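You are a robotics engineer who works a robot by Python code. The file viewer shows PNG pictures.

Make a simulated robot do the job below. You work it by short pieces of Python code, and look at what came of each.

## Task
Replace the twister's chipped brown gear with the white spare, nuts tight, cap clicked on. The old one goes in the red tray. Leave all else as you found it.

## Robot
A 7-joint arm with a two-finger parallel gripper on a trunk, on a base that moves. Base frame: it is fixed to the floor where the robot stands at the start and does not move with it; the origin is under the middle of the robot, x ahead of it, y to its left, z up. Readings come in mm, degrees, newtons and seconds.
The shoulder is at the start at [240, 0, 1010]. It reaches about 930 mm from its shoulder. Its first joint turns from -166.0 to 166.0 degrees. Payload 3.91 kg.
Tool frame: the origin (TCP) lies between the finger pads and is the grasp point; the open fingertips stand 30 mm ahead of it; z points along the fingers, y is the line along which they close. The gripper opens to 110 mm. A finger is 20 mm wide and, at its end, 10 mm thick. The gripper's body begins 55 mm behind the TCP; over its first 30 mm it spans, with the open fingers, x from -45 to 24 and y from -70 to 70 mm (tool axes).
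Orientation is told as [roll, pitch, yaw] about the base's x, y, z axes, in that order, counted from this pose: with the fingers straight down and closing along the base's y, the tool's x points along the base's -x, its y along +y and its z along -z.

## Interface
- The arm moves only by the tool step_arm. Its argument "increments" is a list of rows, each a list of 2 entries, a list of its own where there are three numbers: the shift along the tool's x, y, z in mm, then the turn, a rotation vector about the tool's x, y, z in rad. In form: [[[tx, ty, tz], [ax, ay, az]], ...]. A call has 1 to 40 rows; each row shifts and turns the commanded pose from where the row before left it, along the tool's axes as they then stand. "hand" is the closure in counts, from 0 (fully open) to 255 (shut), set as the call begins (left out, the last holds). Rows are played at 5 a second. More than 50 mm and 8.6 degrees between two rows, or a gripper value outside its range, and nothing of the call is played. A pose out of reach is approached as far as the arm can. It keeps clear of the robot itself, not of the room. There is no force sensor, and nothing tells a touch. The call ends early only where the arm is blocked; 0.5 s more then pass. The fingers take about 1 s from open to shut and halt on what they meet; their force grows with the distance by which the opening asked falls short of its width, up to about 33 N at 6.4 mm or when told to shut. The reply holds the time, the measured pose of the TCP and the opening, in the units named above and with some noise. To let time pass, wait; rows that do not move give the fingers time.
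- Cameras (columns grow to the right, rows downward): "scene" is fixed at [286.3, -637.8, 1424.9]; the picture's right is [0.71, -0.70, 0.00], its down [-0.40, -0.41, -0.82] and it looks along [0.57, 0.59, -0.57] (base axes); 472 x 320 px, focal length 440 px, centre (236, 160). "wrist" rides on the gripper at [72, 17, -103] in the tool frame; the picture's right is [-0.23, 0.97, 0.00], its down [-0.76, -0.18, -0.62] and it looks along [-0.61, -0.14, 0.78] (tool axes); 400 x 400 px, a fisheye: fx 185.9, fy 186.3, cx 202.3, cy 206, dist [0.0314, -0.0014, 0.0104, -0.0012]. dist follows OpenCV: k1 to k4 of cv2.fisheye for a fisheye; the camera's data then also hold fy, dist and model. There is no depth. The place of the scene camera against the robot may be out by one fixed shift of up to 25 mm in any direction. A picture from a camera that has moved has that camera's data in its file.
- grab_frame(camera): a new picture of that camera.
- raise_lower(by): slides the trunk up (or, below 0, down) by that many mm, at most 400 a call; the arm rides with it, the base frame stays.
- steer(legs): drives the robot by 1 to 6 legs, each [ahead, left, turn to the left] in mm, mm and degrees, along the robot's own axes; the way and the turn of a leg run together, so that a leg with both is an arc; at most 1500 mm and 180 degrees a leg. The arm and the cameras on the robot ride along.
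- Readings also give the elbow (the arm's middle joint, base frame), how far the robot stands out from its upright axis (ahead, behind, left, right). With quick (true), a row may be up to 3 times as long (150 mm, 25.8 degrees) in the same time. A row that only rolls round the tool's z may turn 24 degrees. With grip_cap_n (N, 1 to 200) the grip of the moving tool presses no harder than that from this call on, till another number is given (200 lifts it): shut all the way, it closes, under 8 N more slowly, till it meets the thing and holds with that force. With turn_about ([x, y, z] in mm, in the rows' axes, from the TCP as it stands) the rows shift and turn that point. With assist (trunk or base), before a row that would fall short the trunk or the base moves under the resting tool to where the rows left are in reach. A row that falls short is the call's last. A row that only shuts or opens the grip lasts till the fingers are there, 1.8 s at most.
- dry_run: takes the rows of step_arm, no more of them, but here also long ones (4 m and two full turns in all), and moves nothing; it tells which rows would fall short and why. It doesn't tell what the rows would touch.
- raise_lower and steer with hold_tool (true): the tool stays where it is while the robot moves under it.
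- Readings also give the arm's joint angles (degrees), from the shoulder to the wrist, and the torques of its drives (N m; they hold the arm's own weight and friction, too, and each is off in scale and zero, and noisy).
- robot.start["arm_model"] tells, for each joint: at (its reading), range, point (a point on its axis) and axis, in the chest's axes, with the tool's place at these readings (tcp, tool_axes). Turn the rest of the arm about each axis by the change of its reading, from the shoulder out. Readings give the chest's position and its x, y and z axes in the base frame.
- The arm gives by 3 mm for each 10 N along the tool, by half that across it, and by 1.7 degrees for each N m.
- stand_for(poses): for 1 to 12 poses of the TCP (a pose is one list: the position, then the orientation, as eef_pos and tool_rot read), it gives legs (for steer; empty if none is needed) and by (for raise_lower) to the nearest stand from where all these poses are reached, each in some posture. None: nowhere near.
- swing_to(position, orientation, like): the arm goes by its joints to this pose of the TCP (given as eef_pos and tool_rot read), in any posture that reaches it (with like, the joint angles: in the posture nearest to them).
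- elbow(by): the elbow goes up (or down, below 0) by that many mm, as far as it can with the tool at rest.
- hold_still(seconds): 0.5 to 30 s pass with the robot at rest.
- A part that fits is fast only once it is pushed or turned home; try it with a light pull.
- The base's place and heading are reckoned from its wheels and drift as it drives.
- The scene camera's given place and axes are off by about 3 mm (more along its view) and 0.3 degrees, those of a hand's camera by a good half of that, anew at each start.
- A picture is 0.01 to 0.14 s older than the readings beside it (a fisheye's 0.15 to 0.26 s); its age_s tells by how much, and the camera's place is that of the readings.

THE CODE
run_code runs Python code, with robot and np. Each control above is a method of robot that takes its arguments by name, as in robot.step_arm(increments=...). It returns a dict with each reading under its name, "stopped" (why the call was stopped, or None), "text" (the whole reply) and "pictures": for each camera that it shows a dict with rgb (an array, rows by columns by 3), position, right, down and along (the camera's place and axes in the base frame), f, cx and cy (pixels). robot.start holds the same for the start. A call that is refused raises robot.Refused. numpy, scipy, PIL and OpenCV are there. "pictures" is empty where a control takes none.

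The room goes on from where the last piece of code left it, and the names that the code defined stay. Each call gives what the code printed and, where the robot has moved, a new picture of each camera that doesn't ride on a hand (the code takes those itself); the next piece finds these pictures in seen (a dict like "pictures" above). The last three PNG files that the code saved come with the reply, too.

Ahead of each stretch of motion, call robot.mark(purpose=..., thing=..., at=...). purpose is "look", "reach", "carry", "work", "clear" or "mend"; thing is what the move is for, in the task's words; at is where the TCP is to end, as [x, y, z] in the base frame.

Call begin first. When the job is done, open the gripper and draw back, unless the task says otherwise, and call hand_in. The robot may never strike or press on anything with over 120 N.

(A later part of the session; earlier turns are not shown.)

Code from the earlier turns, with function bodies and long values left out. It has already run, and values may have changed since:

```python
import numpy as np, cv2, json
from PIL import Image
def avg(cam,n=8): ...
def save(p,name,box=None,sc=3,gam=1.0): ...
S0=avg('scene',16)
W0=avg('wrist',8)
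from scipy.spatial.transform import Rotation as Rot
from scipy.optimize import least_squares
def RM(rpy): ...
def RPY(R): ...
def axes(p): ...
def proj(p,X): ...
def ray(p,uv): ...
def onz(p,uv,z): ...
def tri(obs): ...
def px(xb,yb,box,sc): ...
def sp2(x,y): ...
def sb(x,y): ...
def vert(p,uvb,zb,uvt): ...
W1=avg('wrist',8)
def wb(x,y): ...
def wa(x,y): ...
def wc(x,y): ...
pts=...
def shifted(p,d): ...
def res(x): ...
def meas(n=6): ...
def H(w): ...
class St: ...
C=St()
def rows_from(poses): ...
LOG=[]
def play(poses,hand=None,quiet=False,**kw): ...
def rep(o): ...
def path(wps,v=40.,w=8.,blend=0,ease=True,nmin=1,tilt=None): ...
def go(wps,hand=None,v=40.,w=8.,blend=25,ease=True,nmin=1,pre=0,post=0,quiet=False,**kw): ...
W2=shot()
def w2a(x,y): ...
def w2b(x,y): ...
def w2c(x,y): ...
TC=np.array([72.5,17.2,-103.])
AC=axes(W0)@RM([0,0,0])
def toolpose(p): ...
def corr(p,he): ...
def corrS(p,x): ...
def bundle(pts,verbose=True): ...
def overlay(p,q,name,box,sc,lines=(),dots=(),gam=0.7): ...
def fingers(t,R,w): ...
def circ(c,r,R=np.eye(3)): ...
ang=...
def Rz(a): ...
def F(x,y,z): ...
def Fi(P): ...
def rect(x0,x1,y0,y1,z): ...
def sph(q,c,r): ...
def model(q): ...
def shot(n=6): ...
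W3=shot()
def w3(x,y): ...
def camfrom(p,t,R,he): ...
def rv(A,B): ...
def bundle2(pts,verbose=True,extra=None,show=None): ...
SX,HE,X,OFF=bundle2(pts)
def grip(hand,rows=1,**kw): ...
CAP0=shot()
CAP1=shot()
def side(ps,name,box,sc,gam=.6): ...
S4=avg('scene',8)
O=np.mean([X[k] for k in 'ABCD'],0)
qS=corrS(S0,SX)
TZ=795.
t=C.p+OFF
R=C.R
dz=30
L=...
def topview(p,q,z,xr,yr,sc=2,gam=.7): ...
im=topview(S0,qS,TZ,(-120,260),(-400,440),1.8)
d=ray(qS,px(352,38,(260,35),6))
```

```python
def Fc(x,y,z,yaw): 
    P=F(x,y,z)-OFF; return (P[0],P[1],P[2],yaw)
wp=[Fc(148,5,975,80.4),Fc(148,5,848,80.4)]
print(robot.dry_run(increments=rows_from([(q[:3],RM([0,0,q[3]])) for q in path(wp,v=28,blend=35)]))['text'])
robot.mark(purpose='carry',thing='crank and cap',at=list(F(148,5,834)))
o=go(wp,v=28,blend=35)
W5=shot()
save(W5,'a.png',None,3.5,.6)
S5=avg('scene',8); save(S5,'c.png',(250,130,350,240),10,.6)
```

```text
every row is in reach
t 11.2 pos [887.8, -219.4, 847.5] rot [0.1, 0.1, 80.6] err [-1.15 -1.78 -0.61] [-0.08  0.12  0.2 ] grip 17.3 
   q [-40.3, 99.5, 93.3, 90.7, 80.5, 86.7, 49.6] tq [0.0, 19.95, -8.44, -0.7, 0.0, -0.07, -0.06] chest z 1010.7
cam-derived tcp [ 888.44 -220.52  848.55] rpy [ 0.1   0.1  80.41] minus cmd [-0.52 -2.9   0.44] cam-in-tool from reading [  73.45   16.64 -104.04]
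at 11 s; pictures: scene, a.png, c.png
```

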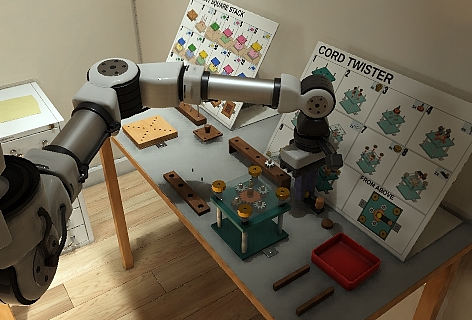

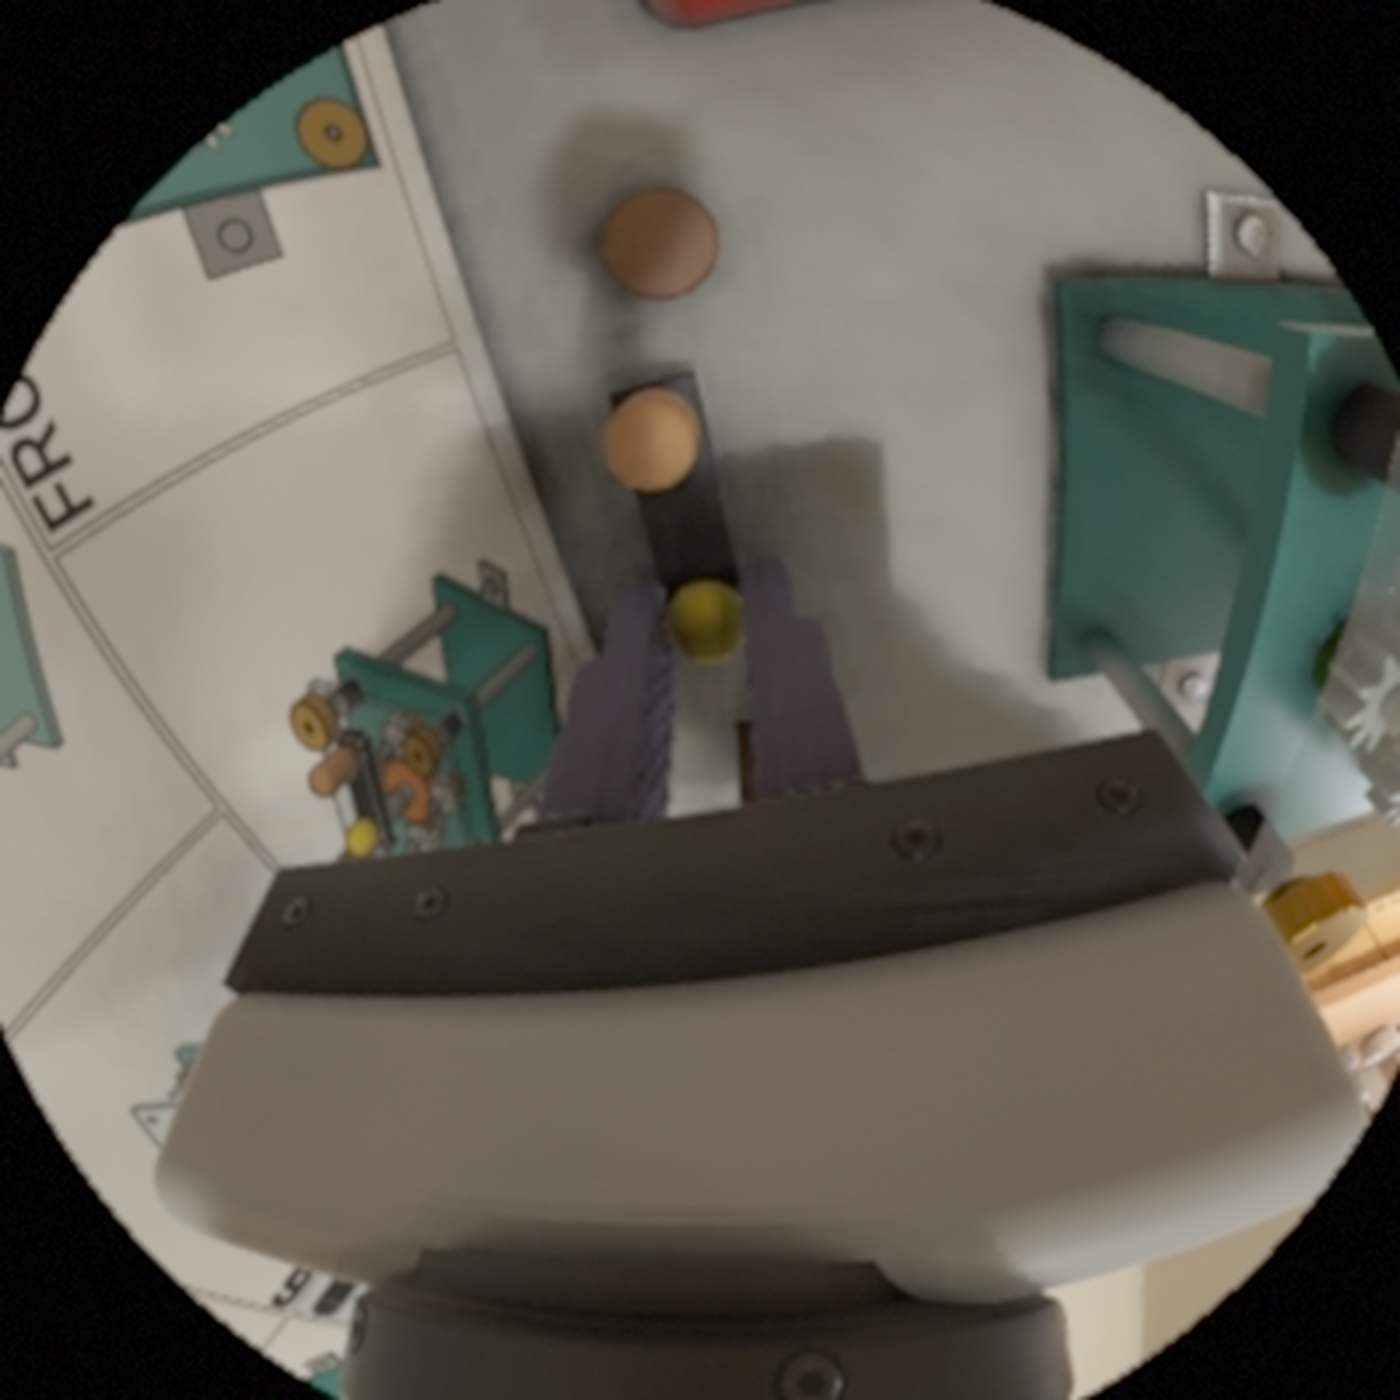

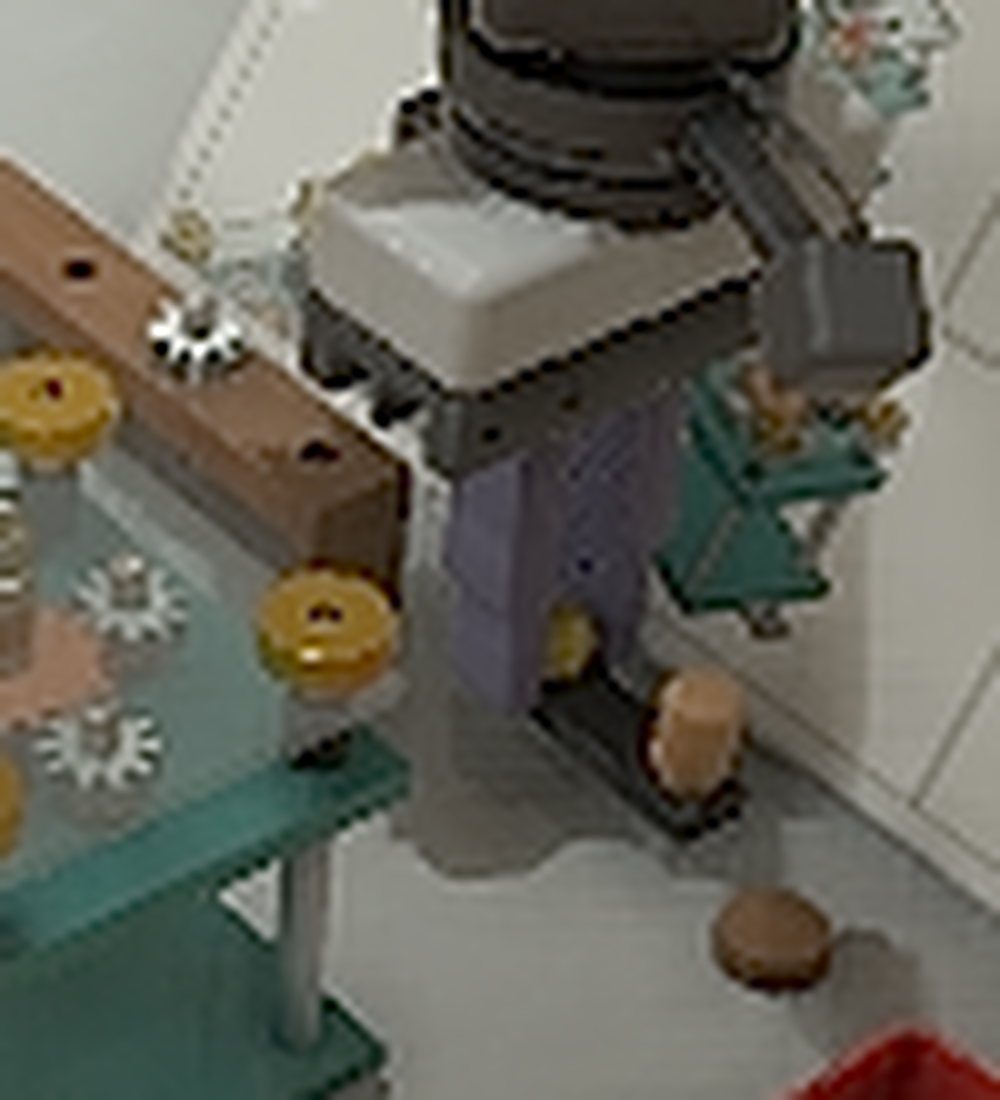

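```python
save(W5,'a.png',(280,35,400,215),8,.6)
save(W5,'b.png',(150,40,240,200),8,.6)
save(W3,'c.png',(125,65,260,125),11,.6)
```

```text
at 11 s; pictures: a.png, b.png, c.png
```

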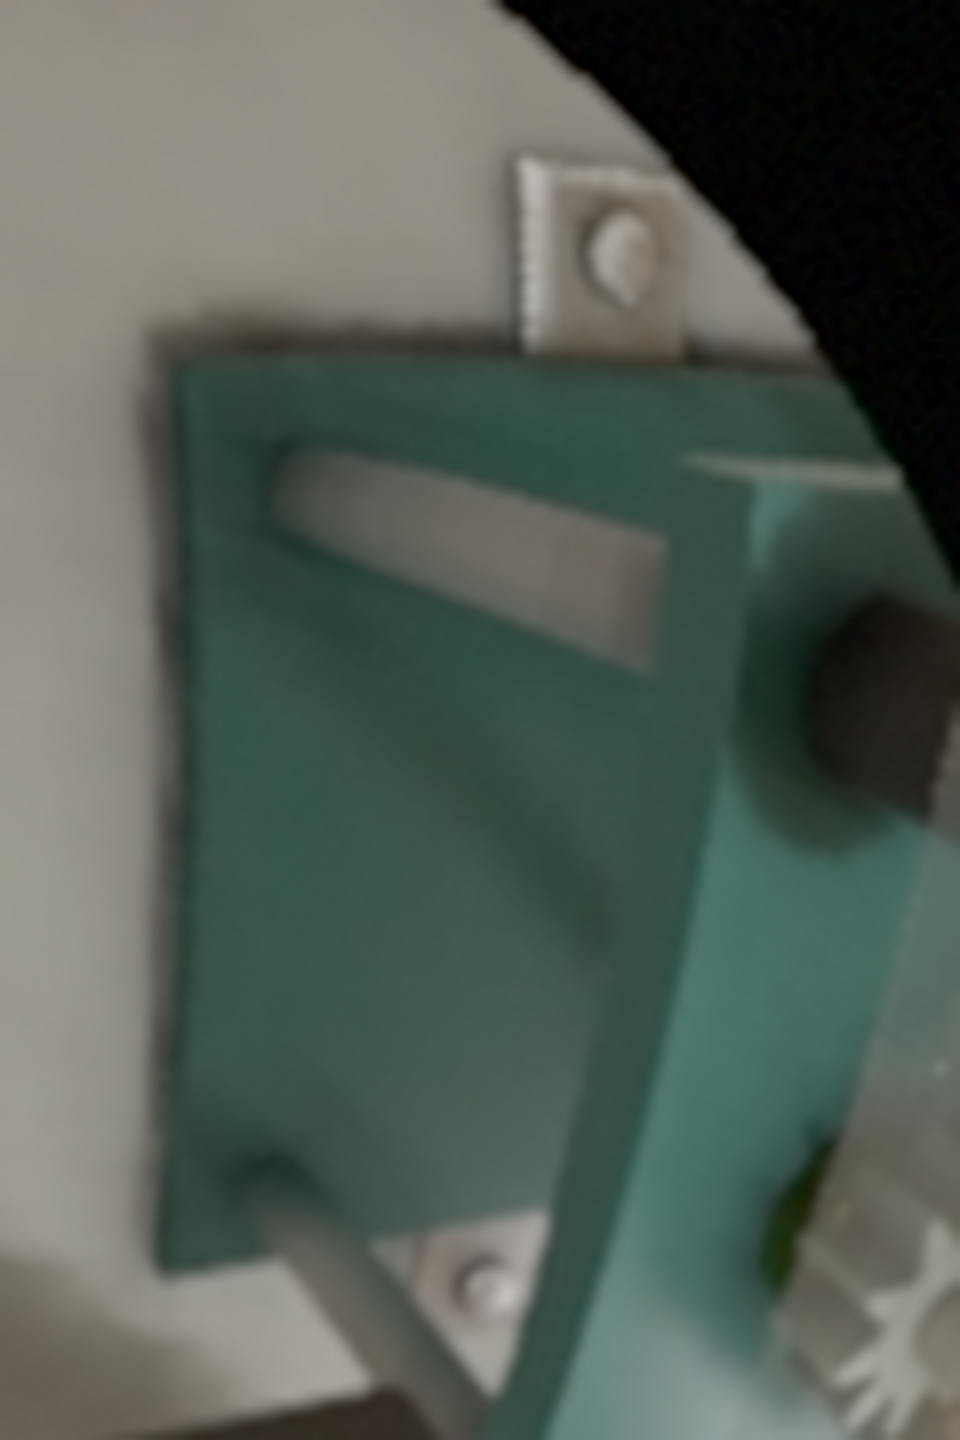

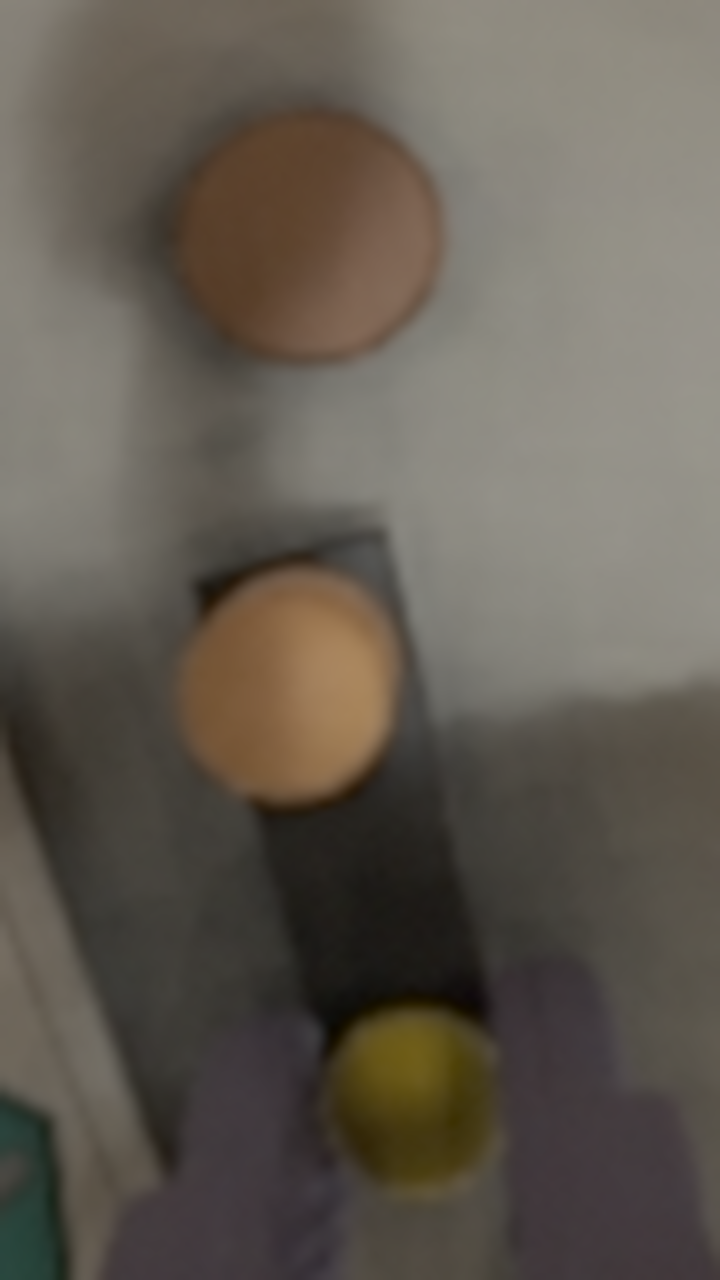

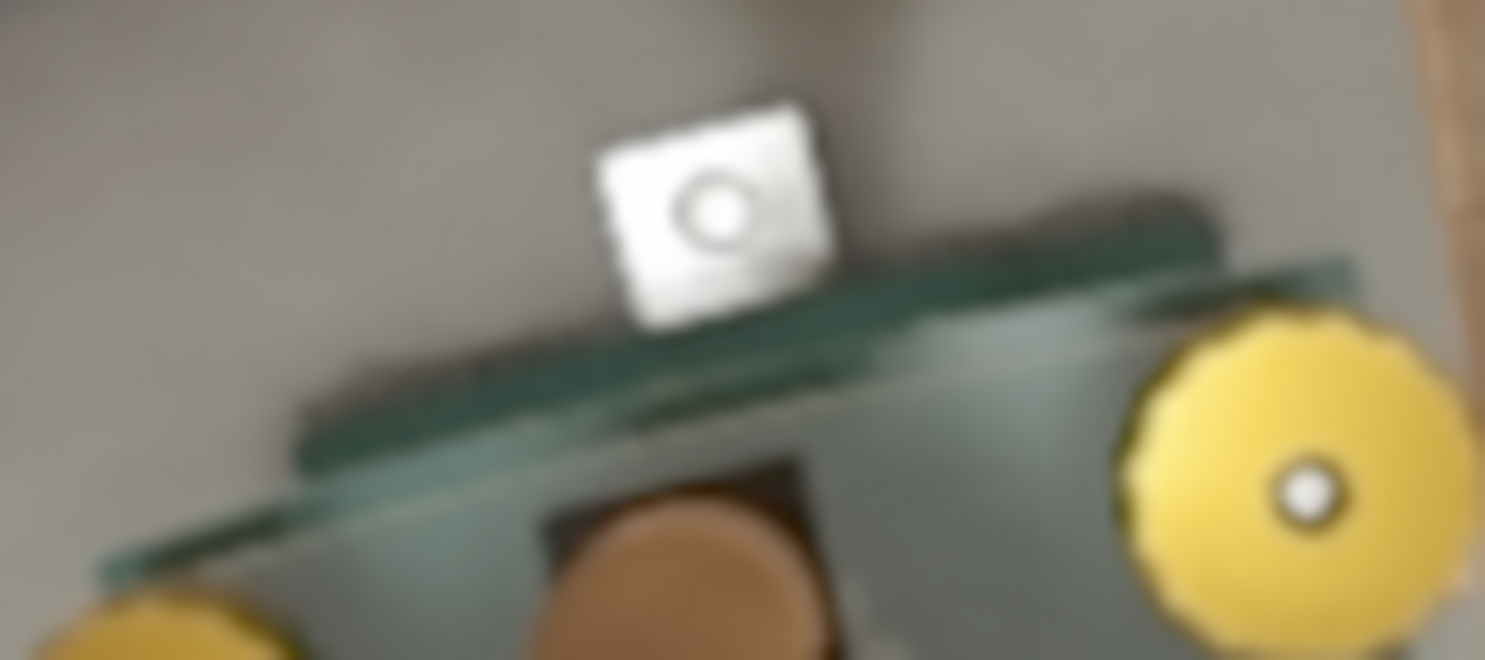

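```python
def w5a(x,y): return px(x,y,(280,35),8)
def w3c(x,y): return px(x,y,(125,65),11)
pts['disc'].append((W5,px(310,235,(150,40),8)))
pts['screw'].append((W5,w5a(624,257)))
pts['topC'].append((W5,w5a(754,481)))
pts['tabC']=[(W5,w5a(521,159)),(W3,w3c(596,154)),(W2,w2a(530,121))]
pts['screwL']=[(W5,w5a(487,1288)),(W0,wc(793,243)),(W1,wb(1148,207))]
pts['B'].append((W5,px(1316,949,(0,0),3.5)))
pts['baseD']=[(S0,sb(512,1312)),(W1,wb(586,55))]
SX,HE,X,OFF=bundle2(pts)
O=np.mean([X[k] for k in 'ABCD'],0); print(O)
for v in(W1,W2,W3): print(v['bR'].T@(X['cap']-v['bt']))
for i,l in enumerate(LOG): print(np.array(l[2]['eef_pos'])-l[0], l[2]['chest position'])
```

```text
scene [-10.1    6.75 -14.23] [ 0.03 -0.33 -0.03] he [-3.29 -0.25 -0.05] [ 0.14 -0.02  0.02] sd [0.79 0.55 1.2 ] off [-0.46 -1.11 -0.11] [-0.06  0.04  0.06] rms 0.7880207103682368
view 0 [ 554.52  -11.54 1069.03] [0.   0.02 0.03] -cmd None [('screwL', array([ 1.2, -0.8]))]
view 1 [ 650.89 -180.35 1069.21] [-0.06  0.   -0.04] -cmd [-0.31 -0.95  0.01] [('screwL', array([-0.4,  1.8]))]
view 2 [ 888.37 -219.2   847.83] [ 0.06  0.1  80.54] -cmd [-0.58 -1.58 -0.28] []
view 3 [ 735.55 -198.59 1001.77] [ 0.06  0.08 79.92] -cmd [-0.45 -1.59 -0.23] [('r5', array([-0.3, -0.6]))]
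view 4 [ 741.45 -198.73  951.31] [ 0.03  0.07 80.53] -cmd [-0.55 -0.43  0.01] []
h1 [737.88  45.61 811.46] [1.2  1.33 2.43]
h2 [730.5    2.67 811.36] [1.08 1.09 2.28]
h3 [723.06 -39.48 810.96] [0.96 0.92 2.18]
h4 [716.03 -81.53 810.97] [0.9 0.8 2.1]
A [ 707.14 -149.7   910.82] [0.76 0.62 1.77]
B [ 789.45 -163.7   912.03] [0.59 0.65 1.3 ]
C [ 775.19 -246.17  911.85] [0.69 0.68 1.72]
D [ 693.14 -232.12  911.17] [0.52 0.62 1.57]
cap [ 741.05 -198.71  929.19] [0.52 0.6  1.58]
knob [ 732.84 -242.45  943.  ] [0.54 0.66 1.6 ]
r5 [ 886.85 -154.51  842.19] [1.47 0.97 2.19]
r3 [900.19 -70.9  843.1 ] [2.28 1.4  2.66]
gtopN [ 710.83 -193.08  901.43] [0.54 0.59 1.67]
gtopL [ 745.27 -169.5   900.68] [0.62 0.66 1.73]
disc [ 866.41 -294.66  808.65] [0.64 0.79 1.7 ]
baseA [ 696.38 -135.01  804.13] [0.8  0.75 2.05]
baseD [ 678.27 -243.03  805.41] [0.84 0.8  2.04]
topA [ 697.76 -135.14  876.21] [0.84 0.74 2.  ]
topD [ 678.53 -242.67  880.75] [0.57 0.65 1.69]
screw [ 729.78 -264.02  805.71] [0.58 0.69 1.42]
topC [ 785.88 -260.44  878.15] [0.53 0.71 1.29]
rail1a [ 669.73 -326.38  813.1 ] [0.7  0.88 1.84]
rail1b [ 747.68 -339.3   812.7 ] [0.76 0.92 1.87]
rail2b [ 737.58 -398.16  813.33] [0.81 1.09 1.83]
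rail2a [ 659.79 -384.79  811.66] [0.93 1.11 2.  ]
pin1 [769.61 -91.08 803.37] [0.79 0.8  2.13]
pin2 [776.59 -49.28 805.32] [0.77 1.   2.  ]
pin3 [783.57  -6.36 804.59] [0.93 1.13 2.08]
pin4 [791.57  35.55 804.84] [1.4  1.31 2.43]
tabC [ 740.28 -275.51  803.76] [0.62 0.7  1.44]
screwL [ 749.38 -126.38  801.72] [1.06 1.16 1.79]
[ 741.23 -197.92  911.47]
[-90.18 -18.15 140.04]
[-0.95 -5.52 72.57]
[ 0.01  0.39 22.12]
[-0.1 -1.7 -0.2] [236.0, -168.3, 1010.8]
[-0.5 -1.6  0. ] [236.1, -168.4, 1010.7]
[-0.4 -1.6  0.1] [236.1, -168.4, 1010.7]
[ 0.4 -1.6  0.8] [236.1, -168.4, 1010.7]
[-1.15 -1.78 -0.61] [236.0, -168.4, 1010.7]
at 11 s; pictures: none, as the robot has not moved
```

```python
def gray(p):
    g=np.log(np.asarray(p['rgb'],np.float32).mean(2)+8); return g
def track(pa,pb,uva,uvb=None,h=7):
    """subpixel location in pb of the patch at uva in pa (continuous coords)"""
    from scipy.ndimage import map_coordinates as mc
    ga,gb=gray(pa),gray(pb); yy,xx=np.mgrid[-h:h+1,-h:h+1]; wgt=np.exp(-(xx**2+yy**2)/(2*(h*.7)**2)).ravel()
    a=mc(ga,[yy+uva[1]-.5,xx+uva[0]-.5],order=3,mode='nearest').ravel(); a=a-np.average(a,weights=wgt); a/=np.sqrt(np.average(a*a,weights=wgt))
    from scipy.ndimage import spline_filter
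    gbs=spline_filter(gb,3,mode='nearest')
    def f(u):
        s=1+u[2]*.02
        b=mc(gbs,[yy*s+u[1]-.5,xx*s+u[0]-.5],order=3,mode='nearest',prefilter=False).ravel(); b=b-np.average(b,weights=wgt); b/=np.sqrt(np.average(b*b,weights=wgt))+1e-9
        return np.r_[(a-b)*np.sqrt(wgt),u[2]*.1]
    u0=np.r_[np.array(uva if uvb is None else uvb,float),0]
    o=least_squares(f,u0,diff_step=None); return o.x[:2],np.sqrt(np.sum(o.fun**2)/wgt.sum())
def est(p):
    if 'bt' in p: return p['bt'],p['bR']
    return p['cp']+OFF,p['cR']
def relpose(pa,pb,P3,h=7,rs=.001,verbose=True):
    """motion of the tool from pa to pb by tracking world points P3; returns tool pose of pb"""
    ta,Ra=est(pa); tb=ta+(pb['cp']-pa['cp']); Rb=pb['cR']@pa['cR'].T@Ra
    P3=np.array(P3); ua=proj(camfrom(pa,ta,Ra,HE),P3); ub=proj(camfrom(pb,tb,Rb,HE),P3)
    tr=[track(pa,pb,a,b,h) for a,b in zip(ua,ub)]; U=np.array([a for a,b in tr]); E=np.array([b for a,b in tr]); ok=E<.45
    def f(x):
        return np.r_[((proj(camfrom(pb,tb+x[:3],Rot.from_rotvec(x[3:]/300).as_matrix()@Rb,HE),P3)-U)[ok]).ravel()/.15,x[3:]/300/rs,x[:3]/5]
    o=least_squares(f,np.zeros(6),loss='soft_l1')
    if verbose: print('actual minus commanded motion',o.x[:3],'rot deg',np.degrees(o.x[3:]/300),'resid px',np.round(o.fun[:2*ok.sum()]*.15,2),'match',E)
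    return tb+o.x[:3],Rot.from_rotvec(o.x[3:]/300).as_matrix()@Rb
robot.mark(purpose='carry',thing='crank and cap',at=[888,-219,838])
o=go([(C.p[0],C.p[1],838.5,80.4)],v=5)
W6=shot()
P3=[X['disc'],X['screw'],X['tabC'],X['screwL'],F(56,56,803),F(56,-56,803),X['B']]
relpose(W5,W6,P3,h=9)
print('in hand',track(W5,W6,px(290,686,(150,40),8),h=16),px(290,686,(150,40),8))
side([W5,W6],'a.png',(150,40,240,200),8)
```

```text
t 12.5 pos [889.9, -219.5, 839.2] rot [0.0, 0.2, 80.6] err [ 0.95 -1.88  0.7 ] [-0.2   0.03  0.2 ] grip 17.3 
   q [-40.3, 98.7, 94.0, 90.6, 81.1, 85.9, 49.8] tq [-0.08, 18.01, -7.31, -0.86, -0.05, -0.1, -0.02] chest z 1010.7
cam-derived tcp [ 889.8  -217.86  838.47] rpy [-0.05  0.2  80.38] minus cmd [ 0.85 -0.24 -0.03] cam-in-tool from reading [  70.83   17.93 -102.25]
actual minus commanded motion [ 1.04 -0.06  1.52] rot deg [ 0.01 -0.   -0.1 ] resid px [ 0.01 -2.59 -0.01  0.03 -0.05  0.67] match [0.08 0.84 0.78 0.46 0.09 0.1  0.59]
in hand (array([186.26, 125.93]), np.float64(0.10855146306365562)) (186.3125, 125.8125)
at 13 s; pictures: scene, a.png
```

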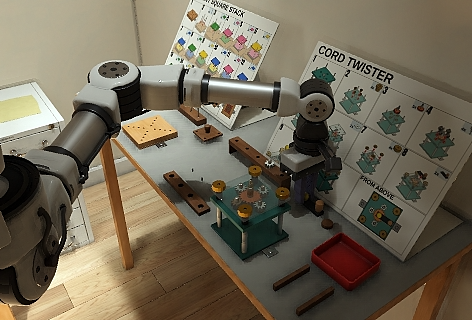

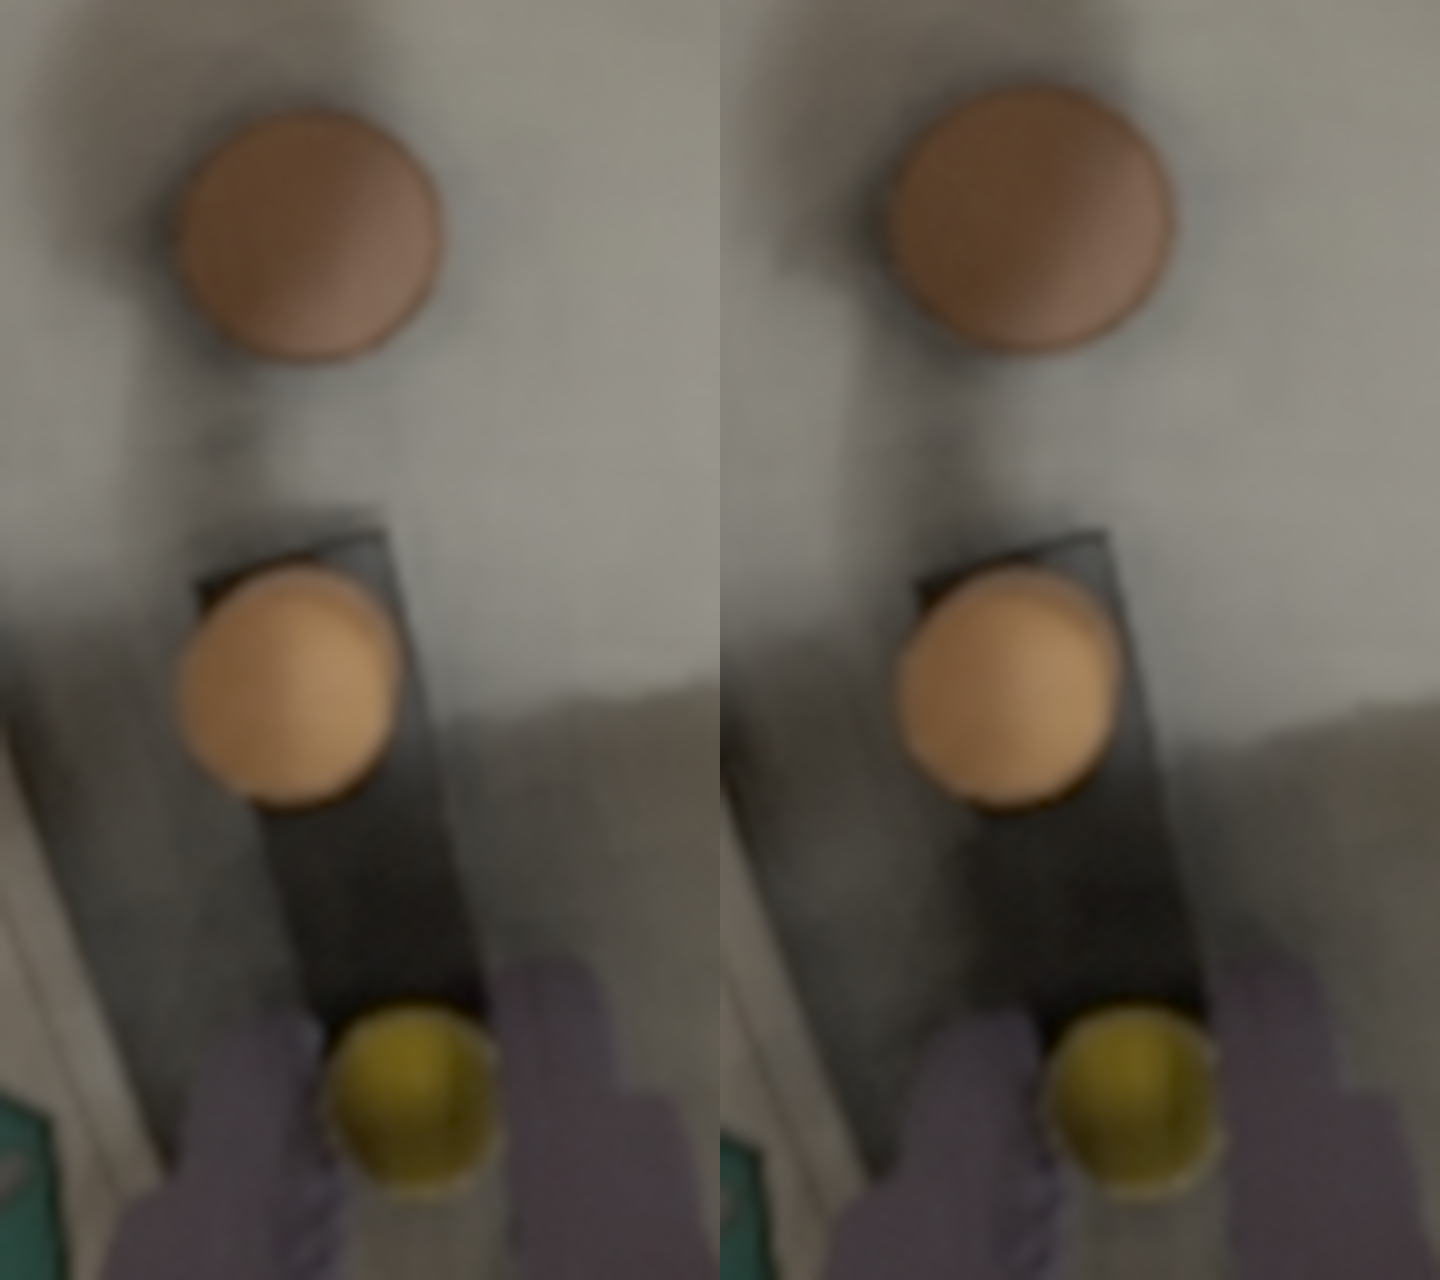

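```python
robot.mark(purpose='clear',thing='crank and cap',at=[888,-219,839])
crankP=C.p.copy()
o=go([(C.p[0],C.p[1],839.2,80.4)],hand=H(30),ease=False,post=2)
W7=shot()
for n,uv,h in[('knob',px(290,686,(150,40),8),16),('cap',px(414,1100,(150,40),8),10)]: print(n,track(W6,W7,uv,h=h),uv)
relpose(W6,W7,[X['disc'],X['screwL'],F(56,56,803),F(56,-56,803),F(56,-30,870),F(190,-50,802)],h=8)
side([W6,W7],'a.png',(150,40,240,200),8)
```

```text
t 13.7 pos [889.5, -218.2, 839.6] rot [0.0, 0.2, 80.6] err [ 0.55 -0.58  0.4 ] [-0.2   0.03  0.2 ] grip 30.2 
   q [-40.5, 98.8, 93.9, 90.8, 81.1, 85.9, 49.7] tq [0.37, 19.25, -7.77, -1.29, 0.02, -0.09, -0.05] chest z 1010.7
cam-derived tcp [ 889.49 -218.68  839.48] rpy [-0.04  0.11 80.39] minus cmd [ 0.54 -1.06  0.28] cam-in-tool from reading [  73.09   17.46 -102.75]
knob (array([186.71, 126.91]), np.float64(0.15916402453154774)) (186.3125, 125.8125)
cap (array([199.81, 177.68]), np.float64(0.9076005357767769)) (201.8125, 177.5625)
actual minus commanded motion [-0.83  0.95 -1.  ] rot deg [-0.02  0.01  0.06] resid px [-1.87 -1.64  0.04 -0.01 -0.   -0.14  0.08  0.08 -0.02  0.01  0.22  1.02] match [0.13 0.15 0.07 0.09 0.27 0.28]
at 14 s; pictures: scene, a.png
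```

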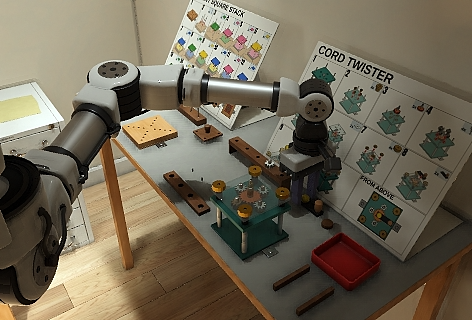

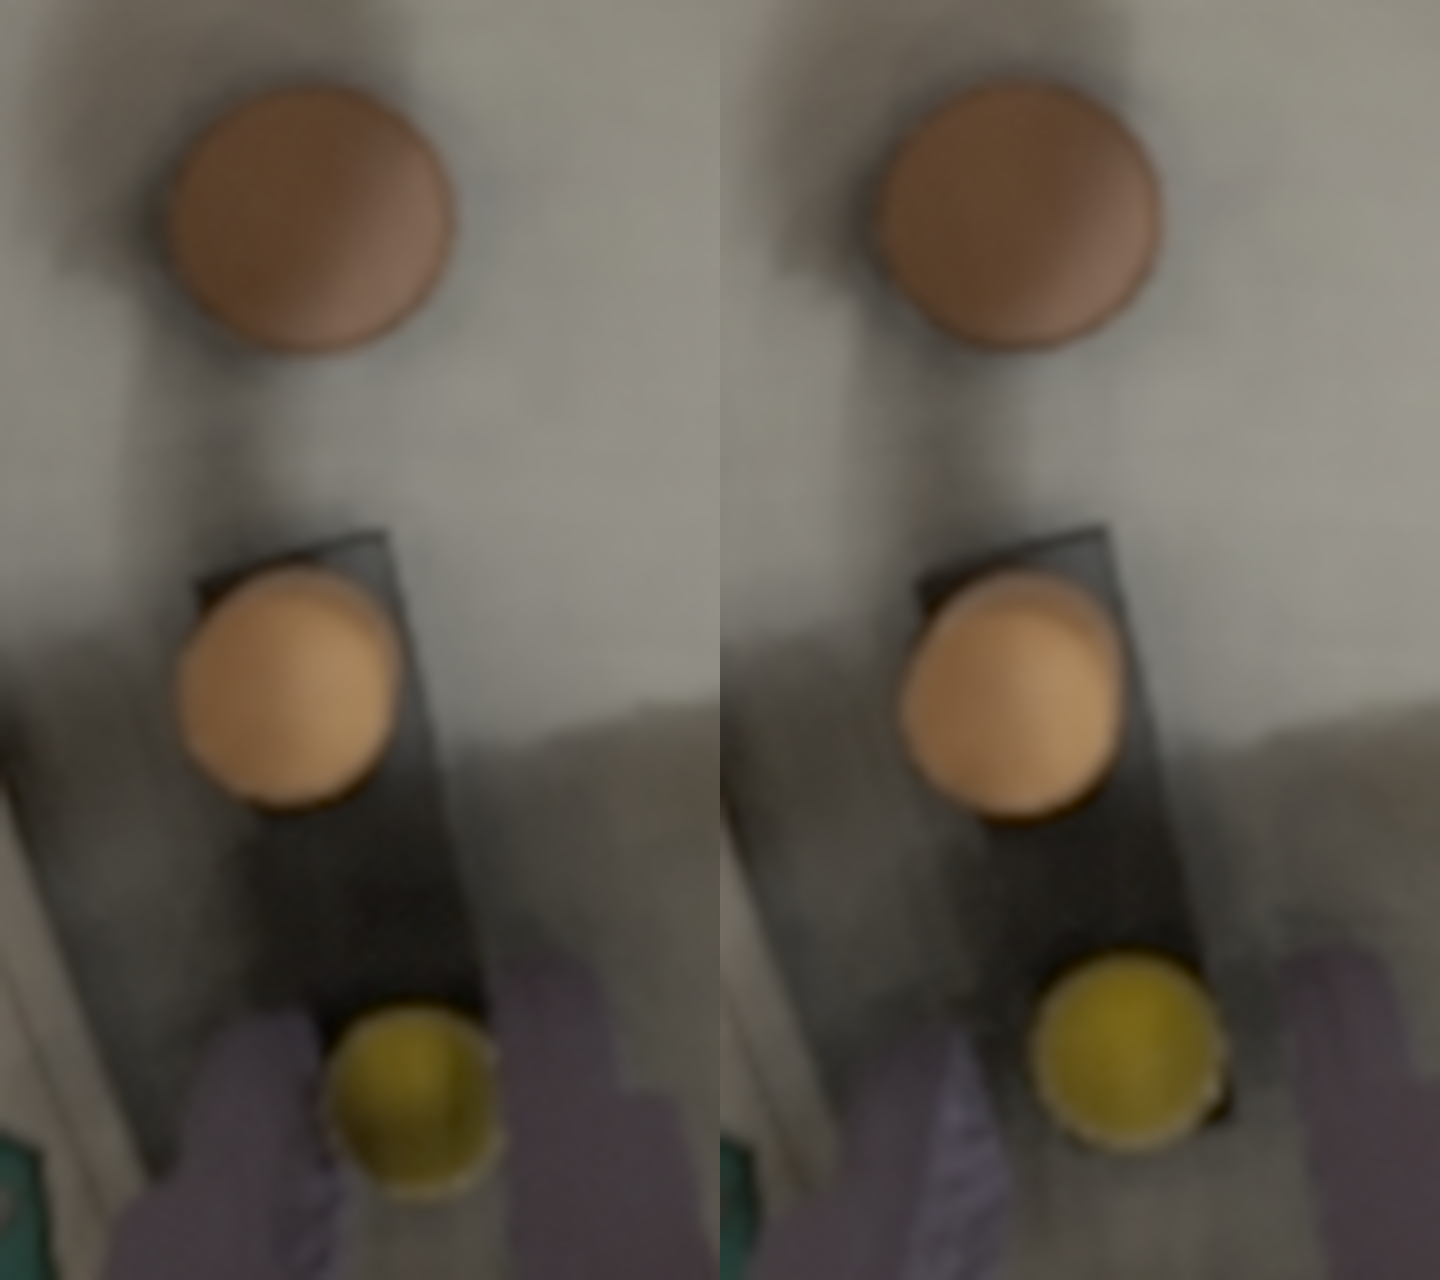

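```python
W8=shot(12)
side([W6,W7,W8],'a.png',(180,145,225,200),11,.5)
S6=avg('scene',16); side([S5,S6],'c.png',(295,180,335,225),18,.5)
print(robot.grab_frame(camera='wrist')['text'])
```

```text
cam-derived tcp [ 889.49 -218.68  839.48] rpy [-0.04  0.11 80.39] minus cmd [ 0.54 -1.06  0.28] cam-in-tool from reading [  73.09   17.46 -102.75]
taken
at 14 s; pictures: a.png, c.png
```

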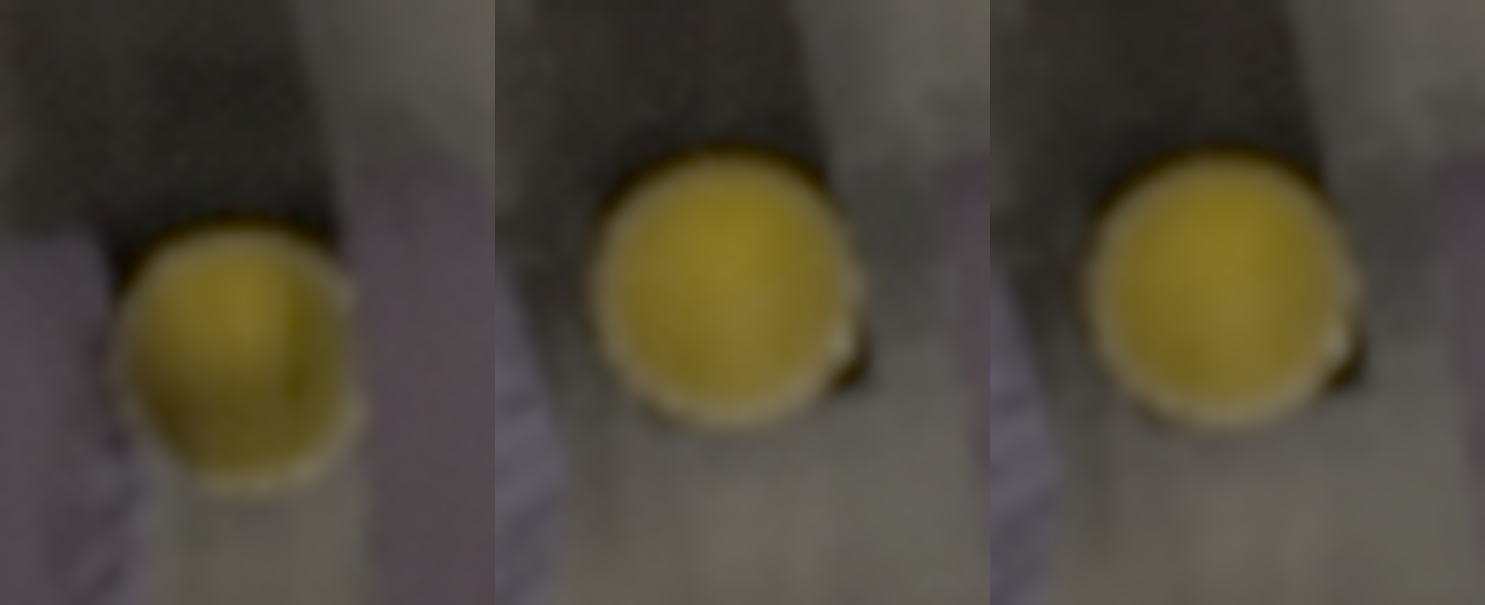

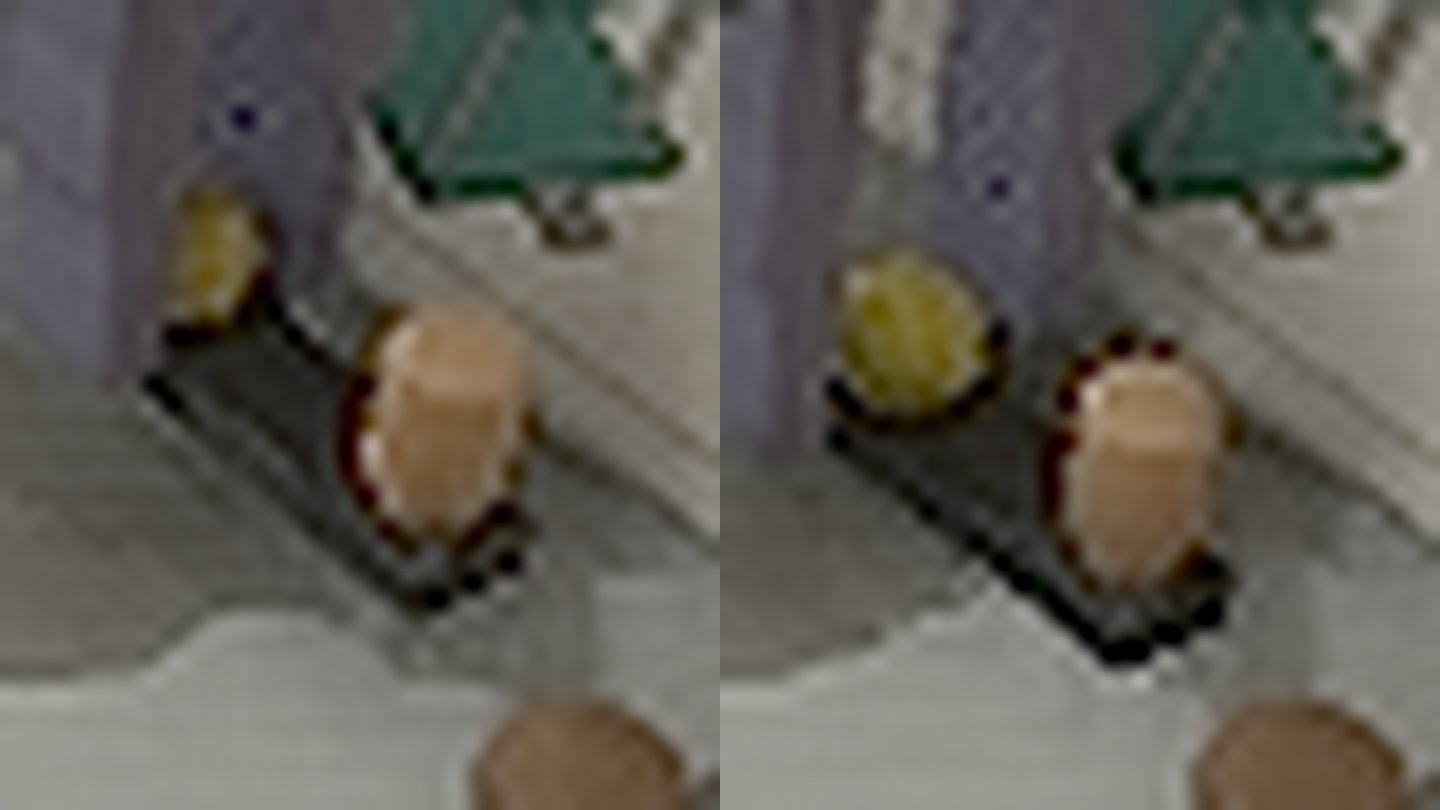

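```python
O=np.mean([X[k] for k in 'ABCD'],0); qS=corrS(S0,SX); TZ=801.
bl=onz(qS,px(25,700,(260,35),6),TZ); br=onz(qS,px(862,1360,(260,35),6),TZ); print(Fi(bl),Fi(br))
b0=F(186,0,TZ); lean=np.radians(31); eu=Rz(ang)@[0,-1,0]; ev=Rz(ang)@[np.sin(lean),0,np.cos(lean)]
def boardview(p,q,ur,vr,sc,gam=.8):
    U,V=np.meshgrid(np.arange(ur[0],ur[1],1/sc),np.arange(vr[1],vr[0],-1/sc))
    uv=proj(q,b0+U.reshape(-1,1)*eu+V.reshape(-1,1)*ev).astype(np.float32)-.5
    im=cv2.remap(np.asarray(p['rgb'],np.float32),uv[:,0].reshape(U.shape),uv[:,1].reshape(U.shape),cv2.INTER_LANCZOS4)
    return np.clip(255*(np.clip(im,0,255)/255)**gam,0,255).astype(np.uint8)
Image.fromarray(np.concatenate([boardview(W5,W5['q'],(-110,10),(0,120),6),boardview(W2,W2['q'],(-220,-90),(0,120),6)],1)).save('a.png')
save(S6,'b.png',(228,170,278,215),26,.7)
save(S0,'c.png',(235,165,280,210),26,.45)
```

```text
[200.81 209.52 801.  ] [ 186.95 -224.26  801.  ]
at 14 s; pictures: a.png, b.png, c.png
```

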